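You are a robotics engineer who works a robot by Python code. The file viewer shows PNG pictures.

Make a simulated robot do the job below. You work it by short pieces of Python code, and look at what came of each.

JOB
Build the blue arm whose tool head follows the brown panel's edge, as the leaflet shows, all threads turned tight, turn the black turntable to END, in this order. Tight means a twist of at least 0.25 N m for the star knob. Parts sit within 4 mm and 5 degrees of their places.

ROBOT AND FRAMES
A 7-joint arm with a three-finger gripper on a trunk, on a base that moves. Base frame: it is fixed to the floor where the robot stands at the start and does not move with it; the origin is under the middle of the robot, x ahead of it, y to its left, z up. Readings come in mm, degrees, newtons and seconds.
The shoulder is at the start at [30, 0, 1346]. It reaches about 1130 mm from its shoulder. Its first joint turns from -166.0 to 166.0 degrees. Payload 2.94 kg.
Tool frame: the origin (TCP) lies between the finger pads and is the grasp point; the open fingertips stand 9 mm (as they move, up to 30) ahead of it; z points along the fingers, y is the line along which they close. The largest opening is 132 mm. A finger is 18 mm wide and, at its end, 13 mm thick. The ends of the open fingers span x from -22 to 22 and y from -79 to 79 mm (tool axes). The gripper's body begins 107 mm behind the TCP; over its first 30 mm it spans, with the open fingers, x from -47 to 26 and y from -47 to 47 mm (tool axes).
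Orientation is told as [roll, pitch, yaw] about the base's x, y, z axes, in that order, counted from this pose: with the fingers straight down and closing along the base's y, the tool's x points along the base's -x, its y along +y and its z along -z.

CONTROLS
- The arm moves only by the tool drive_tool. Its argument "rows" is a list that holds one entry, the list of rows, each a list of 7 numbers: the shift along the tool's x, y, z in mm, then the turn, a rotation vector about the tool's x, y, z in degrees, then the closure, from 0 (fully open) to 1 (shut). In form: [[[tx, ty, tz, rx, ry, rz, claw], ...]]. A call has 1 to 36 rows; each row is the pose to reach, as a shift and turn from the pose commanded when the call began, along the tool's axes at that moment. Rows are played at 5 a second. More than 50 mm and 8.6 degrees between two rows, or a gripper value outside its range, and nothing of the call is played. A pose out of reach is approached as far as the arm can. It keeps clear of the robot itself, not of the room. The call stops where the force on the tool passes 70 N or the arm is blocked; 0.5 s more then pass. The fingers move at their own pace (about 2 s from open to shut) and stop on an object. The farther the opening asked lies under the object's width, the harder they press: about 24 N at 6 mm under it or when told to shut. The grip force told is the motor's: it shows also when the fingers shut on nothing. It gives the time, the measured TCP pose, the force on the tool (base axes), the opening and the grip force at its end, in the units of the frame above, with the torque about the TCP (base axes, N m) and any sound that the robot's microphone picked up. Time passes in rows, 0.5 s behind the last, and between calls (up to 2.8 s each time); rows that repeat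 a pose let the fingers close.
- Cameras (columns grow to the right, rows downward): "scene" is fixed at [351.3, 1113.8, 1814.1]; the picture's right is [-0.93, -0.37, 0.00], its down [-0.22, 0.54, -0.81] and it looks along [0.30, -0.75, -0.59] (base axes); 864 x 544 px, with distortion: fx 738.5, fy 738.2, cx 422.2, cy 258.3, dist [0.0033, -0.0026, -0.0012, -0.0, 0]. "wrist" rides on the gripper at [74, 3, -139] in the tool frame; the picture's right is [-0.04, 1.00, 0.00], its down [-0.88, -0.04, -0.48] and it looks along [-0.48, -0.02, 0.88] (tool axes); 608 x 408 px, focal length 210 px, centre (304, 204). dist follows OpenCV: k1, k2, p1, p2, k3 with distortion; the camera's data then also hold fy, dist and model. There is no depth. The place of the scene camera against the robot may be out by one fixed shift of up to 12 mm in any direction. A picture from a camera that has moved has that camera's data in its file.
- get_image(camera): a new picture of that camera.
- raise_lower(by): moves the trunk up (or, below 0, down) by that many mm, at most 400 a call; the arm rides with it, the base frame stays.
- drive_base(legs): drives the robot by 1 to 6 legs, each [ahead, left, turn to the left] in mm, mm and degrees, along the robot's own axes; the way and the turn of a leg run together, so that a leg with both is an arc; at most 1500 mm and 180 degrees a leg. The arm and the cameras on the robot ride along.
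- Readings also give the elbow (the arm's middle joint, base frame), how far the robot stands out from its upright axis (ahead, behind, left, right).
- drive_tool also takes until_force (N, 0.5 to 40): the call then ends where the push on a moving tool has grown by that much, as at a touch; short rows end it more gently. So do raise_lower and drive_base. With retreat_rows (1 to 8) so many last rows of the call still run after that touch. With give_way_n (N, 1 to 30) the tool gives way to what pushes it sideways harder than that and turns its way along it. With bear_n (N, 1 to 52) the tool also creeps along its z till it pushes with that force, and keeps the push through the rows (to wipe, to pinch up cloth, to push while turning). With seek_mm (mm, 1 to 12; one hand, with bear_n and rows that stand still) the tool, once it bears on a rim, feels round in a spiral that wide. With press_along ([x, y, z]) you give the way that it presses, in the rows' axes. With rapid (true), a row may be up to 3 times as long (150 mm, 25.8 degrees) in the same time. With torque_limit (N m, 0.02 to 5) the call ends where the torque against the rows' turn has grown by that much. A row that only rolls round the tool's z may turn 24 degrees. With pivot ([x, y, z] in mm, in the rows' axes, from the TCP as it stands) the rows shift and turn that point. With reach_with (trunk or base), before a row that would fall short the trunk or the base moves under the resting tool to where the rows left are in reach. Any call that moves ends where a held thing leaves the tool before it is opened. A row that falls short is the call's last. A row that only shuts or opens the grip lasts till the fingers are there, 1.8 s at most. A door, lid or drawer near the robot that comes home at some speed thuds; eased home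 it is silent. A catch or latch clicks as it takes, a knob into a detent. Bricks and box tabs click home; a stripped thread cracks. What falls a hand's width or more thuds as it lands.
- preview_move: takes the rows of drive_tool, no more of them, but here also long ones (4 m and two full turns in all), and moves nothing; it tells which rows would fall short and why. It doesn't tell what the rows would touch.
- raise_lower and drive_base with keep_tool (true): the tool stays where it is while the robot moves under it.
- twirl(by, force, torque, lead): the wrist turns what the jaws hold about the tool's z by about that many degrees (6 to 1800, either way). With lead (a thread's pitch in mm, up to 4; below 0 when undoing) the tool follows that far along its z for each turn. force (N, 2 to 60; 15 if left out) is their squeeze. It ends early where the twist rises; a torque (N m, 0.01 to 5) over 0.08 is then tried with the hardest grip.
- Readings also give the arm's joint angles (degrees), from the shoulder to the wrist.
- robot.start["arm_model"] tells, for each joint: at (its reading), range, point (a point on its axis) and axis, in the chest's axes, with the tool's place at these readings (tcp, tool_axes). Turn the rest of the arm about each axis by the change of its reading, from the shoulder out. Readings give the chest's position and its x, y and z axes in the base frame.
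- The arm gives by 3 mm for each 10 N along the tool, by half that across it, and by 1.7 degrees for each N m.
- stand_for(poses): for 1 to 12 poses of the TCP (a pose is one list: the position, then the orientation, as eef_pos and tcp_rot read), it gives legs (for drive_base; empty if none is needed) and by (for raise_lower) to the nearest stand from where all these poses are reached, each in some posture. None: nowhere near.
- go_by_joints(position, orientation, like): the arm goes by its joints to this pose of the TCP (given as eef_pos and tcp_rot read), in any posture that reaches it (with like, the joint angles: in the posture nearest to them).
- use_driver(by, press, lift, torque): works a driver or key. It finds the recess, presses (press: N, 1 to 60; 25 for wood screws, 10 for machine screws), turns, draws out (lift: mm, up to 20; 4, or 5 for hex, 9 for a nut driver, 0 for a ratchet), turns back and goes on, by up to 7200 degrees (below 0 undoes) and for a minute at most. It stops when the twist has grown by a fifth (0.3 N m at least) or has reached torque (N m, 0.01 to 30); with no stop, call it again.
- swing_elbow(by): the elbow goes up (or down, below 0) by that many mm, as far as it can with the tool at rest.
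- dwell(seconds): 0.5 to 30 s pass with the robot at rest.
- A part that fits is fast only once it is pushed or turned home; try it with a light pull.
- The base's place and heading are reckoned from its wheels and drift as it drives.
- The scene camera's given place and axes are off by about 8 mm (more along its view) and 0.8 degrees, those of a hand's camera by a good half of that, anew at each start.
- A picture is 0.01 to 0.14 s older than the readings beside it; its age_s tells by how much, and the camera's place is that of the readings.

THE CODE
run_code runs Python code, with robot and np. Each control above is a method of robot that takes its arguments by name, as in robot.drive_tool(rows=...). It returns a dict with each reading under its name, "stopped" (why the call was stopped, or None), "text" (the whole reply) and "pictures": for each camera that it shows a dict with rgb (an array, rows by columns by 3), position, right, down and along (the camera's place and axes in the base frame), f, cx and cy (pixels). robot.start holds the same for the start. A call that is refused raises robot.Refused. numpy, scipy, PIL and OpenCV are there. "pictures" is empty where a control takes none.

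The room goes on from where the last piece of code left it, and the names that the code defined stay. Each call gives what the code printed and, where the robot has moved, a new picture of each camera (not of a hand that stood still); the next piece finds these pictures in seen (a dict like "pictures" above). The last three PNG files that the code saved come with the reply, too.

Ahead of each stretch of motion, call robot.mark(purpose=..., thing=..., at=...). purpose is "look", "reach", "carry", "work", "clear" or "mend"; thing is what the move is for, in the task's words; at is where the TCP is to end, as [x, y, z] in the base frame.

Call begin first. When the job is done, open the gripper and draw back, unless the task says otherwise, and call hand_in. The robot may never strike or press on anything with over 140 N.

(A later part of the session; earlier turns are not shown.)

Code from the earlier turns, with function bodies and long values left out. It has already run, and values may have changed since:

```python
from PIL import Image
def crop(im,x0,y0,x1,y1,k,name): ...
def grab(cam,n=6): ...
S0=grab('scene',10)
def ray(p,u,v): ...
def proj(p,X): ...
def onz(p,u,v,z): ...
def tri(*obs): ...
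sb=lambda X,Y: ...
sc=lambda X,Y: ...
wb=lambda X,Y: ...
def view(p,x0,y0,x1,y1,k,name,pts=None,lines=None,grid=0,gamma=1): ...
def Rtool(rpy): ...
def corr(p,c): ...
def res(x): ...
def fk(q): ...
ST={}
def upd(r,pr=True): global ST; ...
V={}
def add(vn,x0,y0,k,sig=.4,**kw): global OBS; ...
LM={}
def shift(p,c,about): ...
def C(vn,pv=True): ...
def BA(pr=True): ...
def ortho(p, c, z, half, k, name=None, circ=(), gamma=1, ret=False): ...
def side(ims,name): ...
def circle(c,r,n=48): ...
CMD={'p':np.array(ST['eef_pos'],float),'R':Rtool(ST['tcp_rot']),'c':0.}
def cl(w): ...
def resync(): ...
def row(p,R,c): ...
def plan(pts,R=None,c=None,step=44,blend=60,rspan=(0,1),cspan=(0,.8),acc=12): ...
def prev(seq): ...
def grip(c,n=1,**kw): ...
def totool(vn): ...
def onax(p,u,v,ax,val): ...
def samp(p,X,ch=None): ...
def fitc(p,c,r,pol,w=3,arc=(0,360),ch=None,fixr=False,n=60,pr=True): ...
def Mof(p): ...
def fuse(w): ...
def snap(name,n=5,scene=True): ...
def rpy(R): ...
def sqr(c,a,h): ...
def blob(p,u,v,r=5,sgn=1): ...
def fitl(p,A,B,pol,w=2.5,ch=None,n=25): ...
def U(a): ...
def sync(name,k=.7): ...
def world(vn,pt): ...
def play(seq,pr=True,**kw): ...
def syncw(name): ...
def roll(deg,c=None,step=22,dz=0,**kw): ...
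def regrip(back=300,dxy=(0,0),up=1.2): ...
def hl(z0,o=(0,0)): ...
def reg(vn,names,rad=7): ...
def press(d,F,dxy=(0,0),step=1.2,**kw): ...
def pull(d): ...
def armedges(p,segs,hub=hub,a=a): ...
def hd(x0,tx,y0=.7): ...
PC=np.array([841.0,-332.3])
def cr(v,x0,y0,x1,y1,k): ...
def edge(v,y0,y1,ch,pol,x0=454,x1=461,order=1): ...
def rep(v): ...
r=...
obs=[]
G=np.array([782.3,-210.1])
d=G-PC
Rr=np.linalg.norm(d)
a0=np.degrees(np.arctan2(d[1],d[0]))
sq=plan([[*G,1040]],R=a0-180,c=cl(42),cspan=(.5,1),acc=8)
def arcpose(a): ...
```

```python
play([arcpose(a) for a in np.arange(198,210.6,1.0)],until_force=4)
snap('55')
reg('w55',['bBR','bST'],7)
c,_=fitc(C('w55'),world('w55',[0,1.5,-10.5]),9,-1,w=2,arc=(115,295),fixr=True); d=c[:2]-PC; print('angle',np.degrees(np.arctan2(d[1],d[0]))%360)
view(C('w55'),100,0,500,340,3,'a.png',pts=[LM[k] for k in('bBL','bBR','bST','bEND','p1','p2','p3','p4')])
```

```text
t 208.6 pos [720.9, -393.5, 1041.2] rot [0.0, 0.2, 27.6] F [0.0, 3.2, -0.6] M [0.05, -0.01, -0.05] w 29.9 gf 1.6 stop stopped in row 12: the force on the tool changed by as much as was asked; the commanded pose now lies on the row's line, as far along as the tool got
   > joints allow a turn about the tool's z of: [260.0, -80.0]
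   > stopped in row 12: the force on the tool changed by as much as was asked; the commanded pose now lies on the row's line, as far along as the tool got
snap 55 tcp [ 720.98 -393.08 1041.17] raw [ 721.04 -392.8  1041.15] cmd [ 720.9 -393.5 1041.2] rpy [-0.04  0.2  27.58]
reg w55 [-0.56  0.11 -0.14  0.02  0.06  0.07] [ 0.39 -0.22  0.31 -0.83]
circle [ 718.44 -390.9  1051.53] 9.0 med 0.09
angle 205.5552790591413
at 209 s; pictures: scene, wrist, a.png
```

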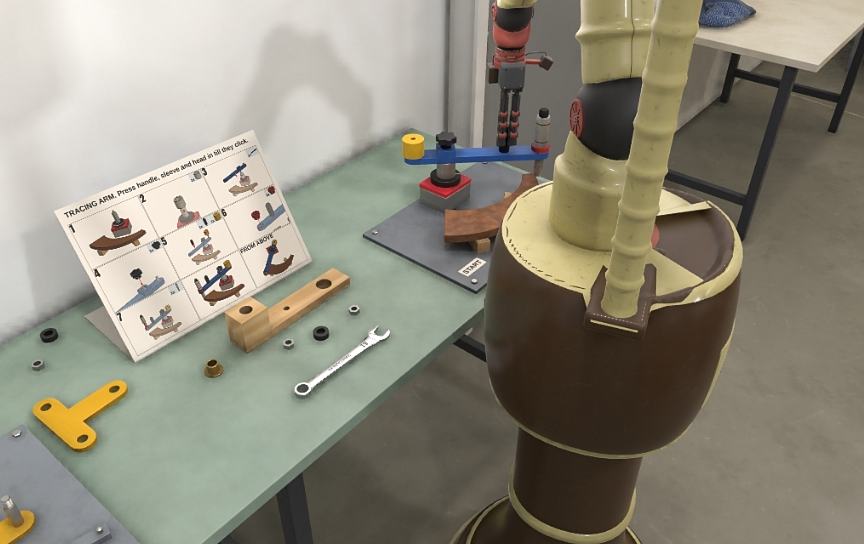

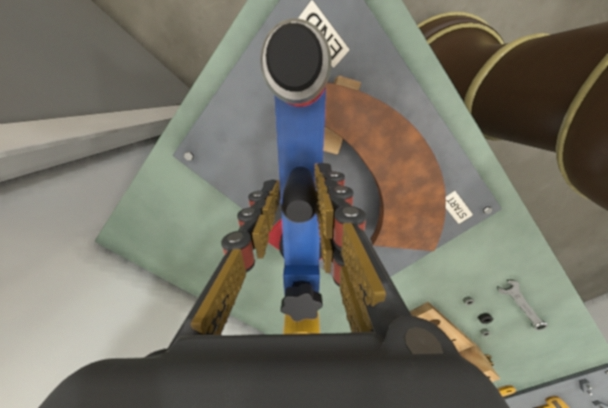

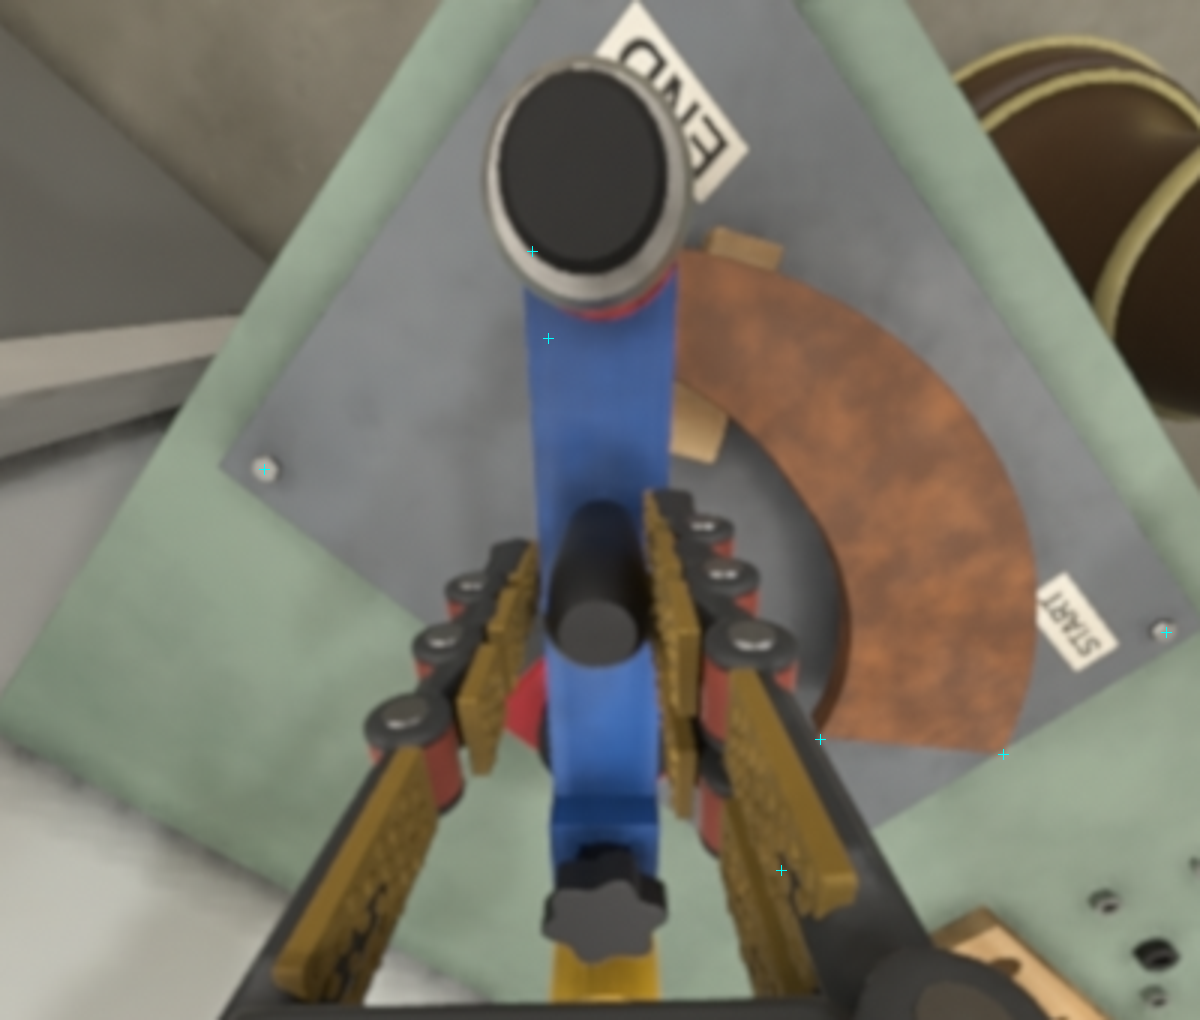

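```python
sync('55',1)
p=CMD['p'].copy()
robot.mark(purpose='clear',thing='black handle',at=[*p[:2],1220])
CMD_c=CMD['c']; CMD['c']=cl(56); sq=plan([[*p[:2],1220]],c=0.,cspan=(0,.9))
play([(p,CMD['R'],cl(56))]*3+sq)
snap('56')
reg('w56',['bBR','bST'],6)
view(C('s56'),390,90,580,250,7,'a.png')
w=C('w56')
c,_=fitc(w,[718.4,-390.9,1051.5],9,-1,w=2,arc=(115,295),fixr=True); d=c[:2]-PC; print('angle',np.degrees(np.arctan2(d[1],d[0]))%360)
def lobes(p):
    th=np.radians(np.arange(360)); g=samp(p,np.c_[PC[0]+21.5*np.cos(th),PC[1]+21.5*np.sin(th),np.full(360,1030.)],(-1,0,1)); g=np.abs(g)
    return np.degrees(np.angle((-g*np.exp(6j*th)).sum()))/6%60
print('lobes before',lobes(C('w30')),'after',(lobes(w)-90)%60)
a_=ortho(C('w30'),PC,1030,40,6,gamma=.7,circ=(24,)).rotate(90); side([a_,ortho(C('w55'),PC,1030,40,6,gamma=.7,circ=(24,)),ortho(w,PC,1030,40,6,gamma=.7,circ=(24,))],'b.png')
df=np.abs(V['s56']['rgb'].astype(int)-S0['rgb']).max(2); Image.fromarray(np.clip(df*3,0,255).astype(np.uint8)).save('c.png')
```

```text
t 211.8 pos [720.6, -394.2, 1220.3] rot [0.2, -0.2, 28.2] F [-0.6, -0.1, 0.5] M [-0.04, 0.02, 0.01] w 131.9 gf 0.0 stop None
   > joints allow a turn about the tool's z of: [260.0, -80.0]
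snap 56 tcp [ 719.95 -393.09 1220.52] raw [ 719.51 -392.34 1220.66] cmd [ 720.98 -393.08 1220.  ] rpy [ 0.14 -0.16 28.18]
reg w56 [-0.19 -0.08 -0.12 -0.04  0.05  0.01] [ 0.23 -0.33 -0.24 -0.67]
circle [ 719.01 -390.42 1051.5 ] 9.0 med 0.12
angle 205.47658916873746
lobes before 37.06701937696815 after 36.39366272732903
at 212 s; pictures: scene, wrist, a.png, b.png, c.png
```

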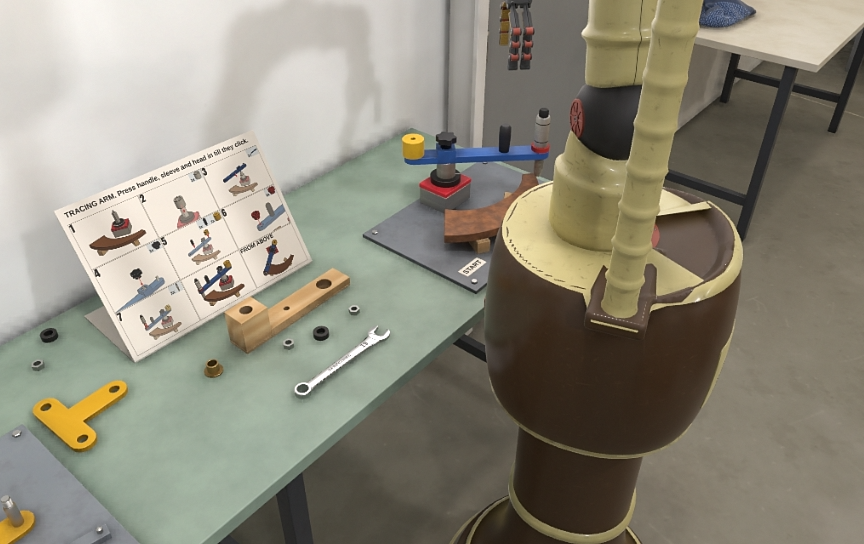

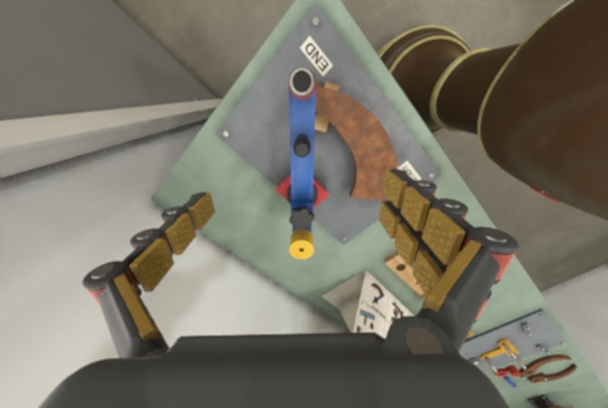

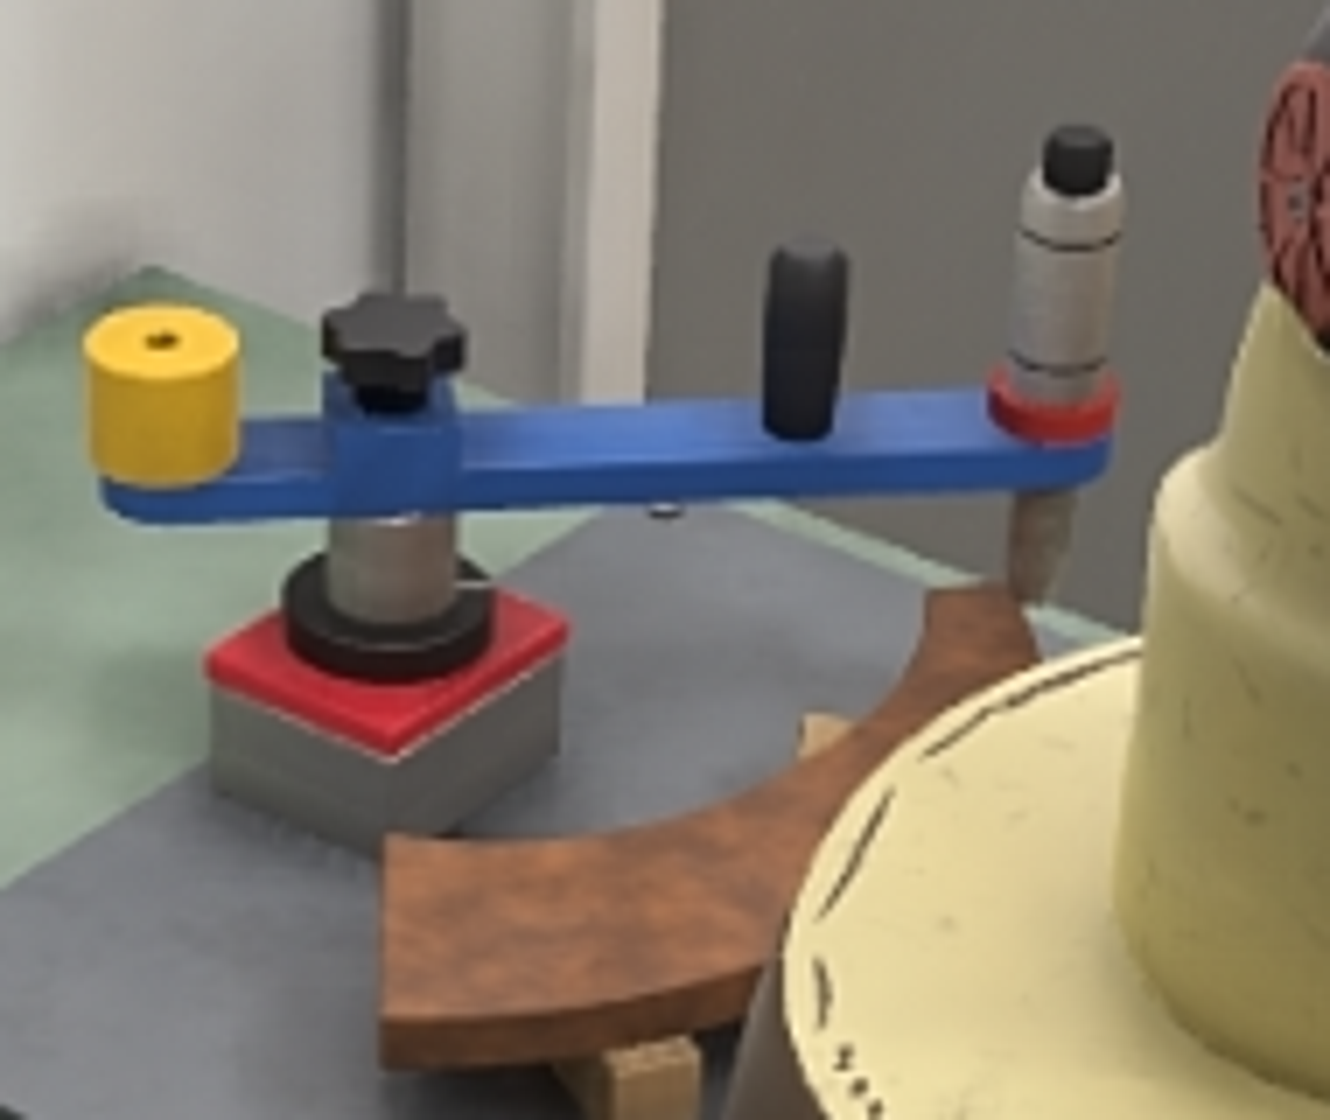

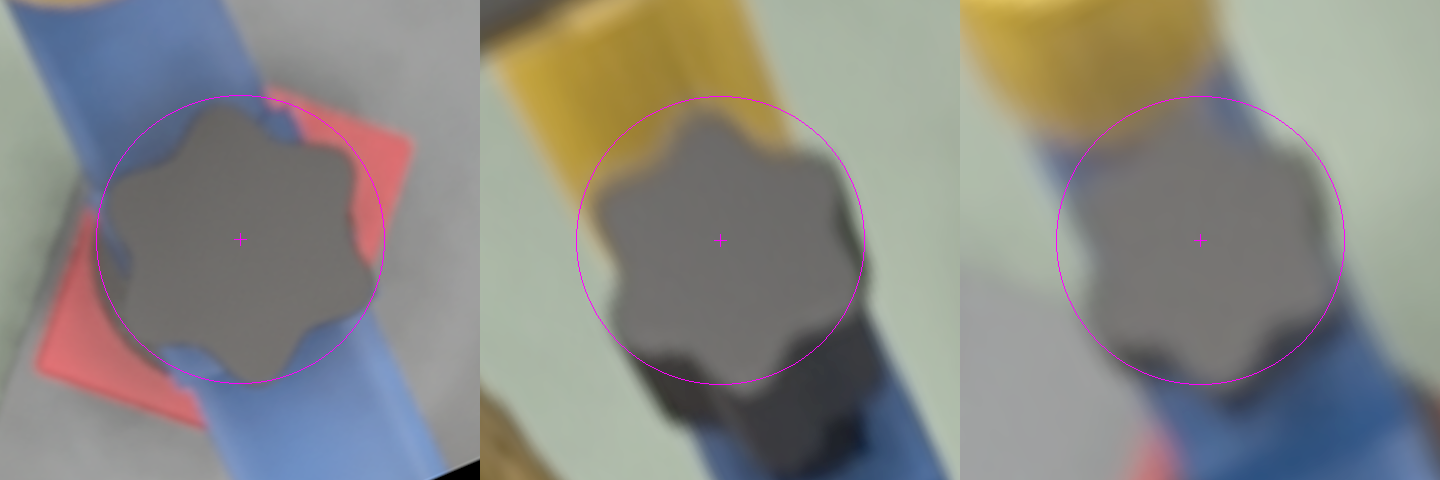

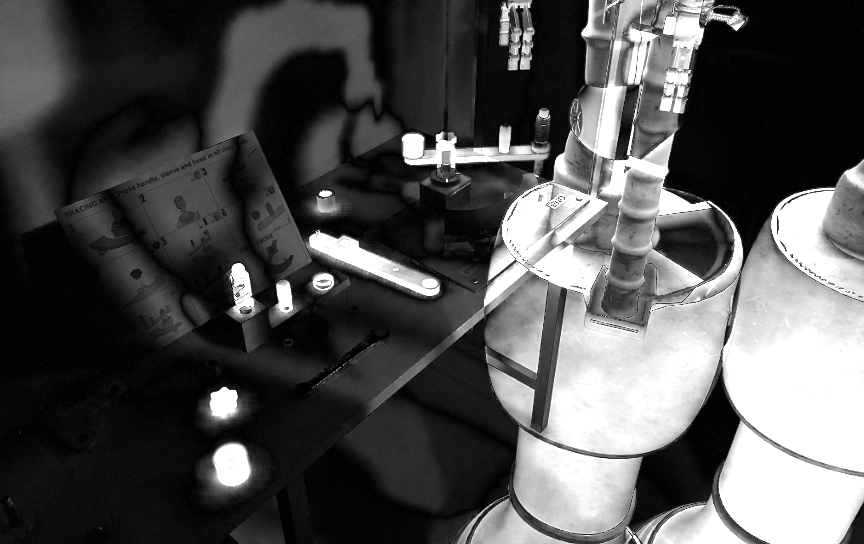

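Request:
hand_in()

```text
Handed in.
```

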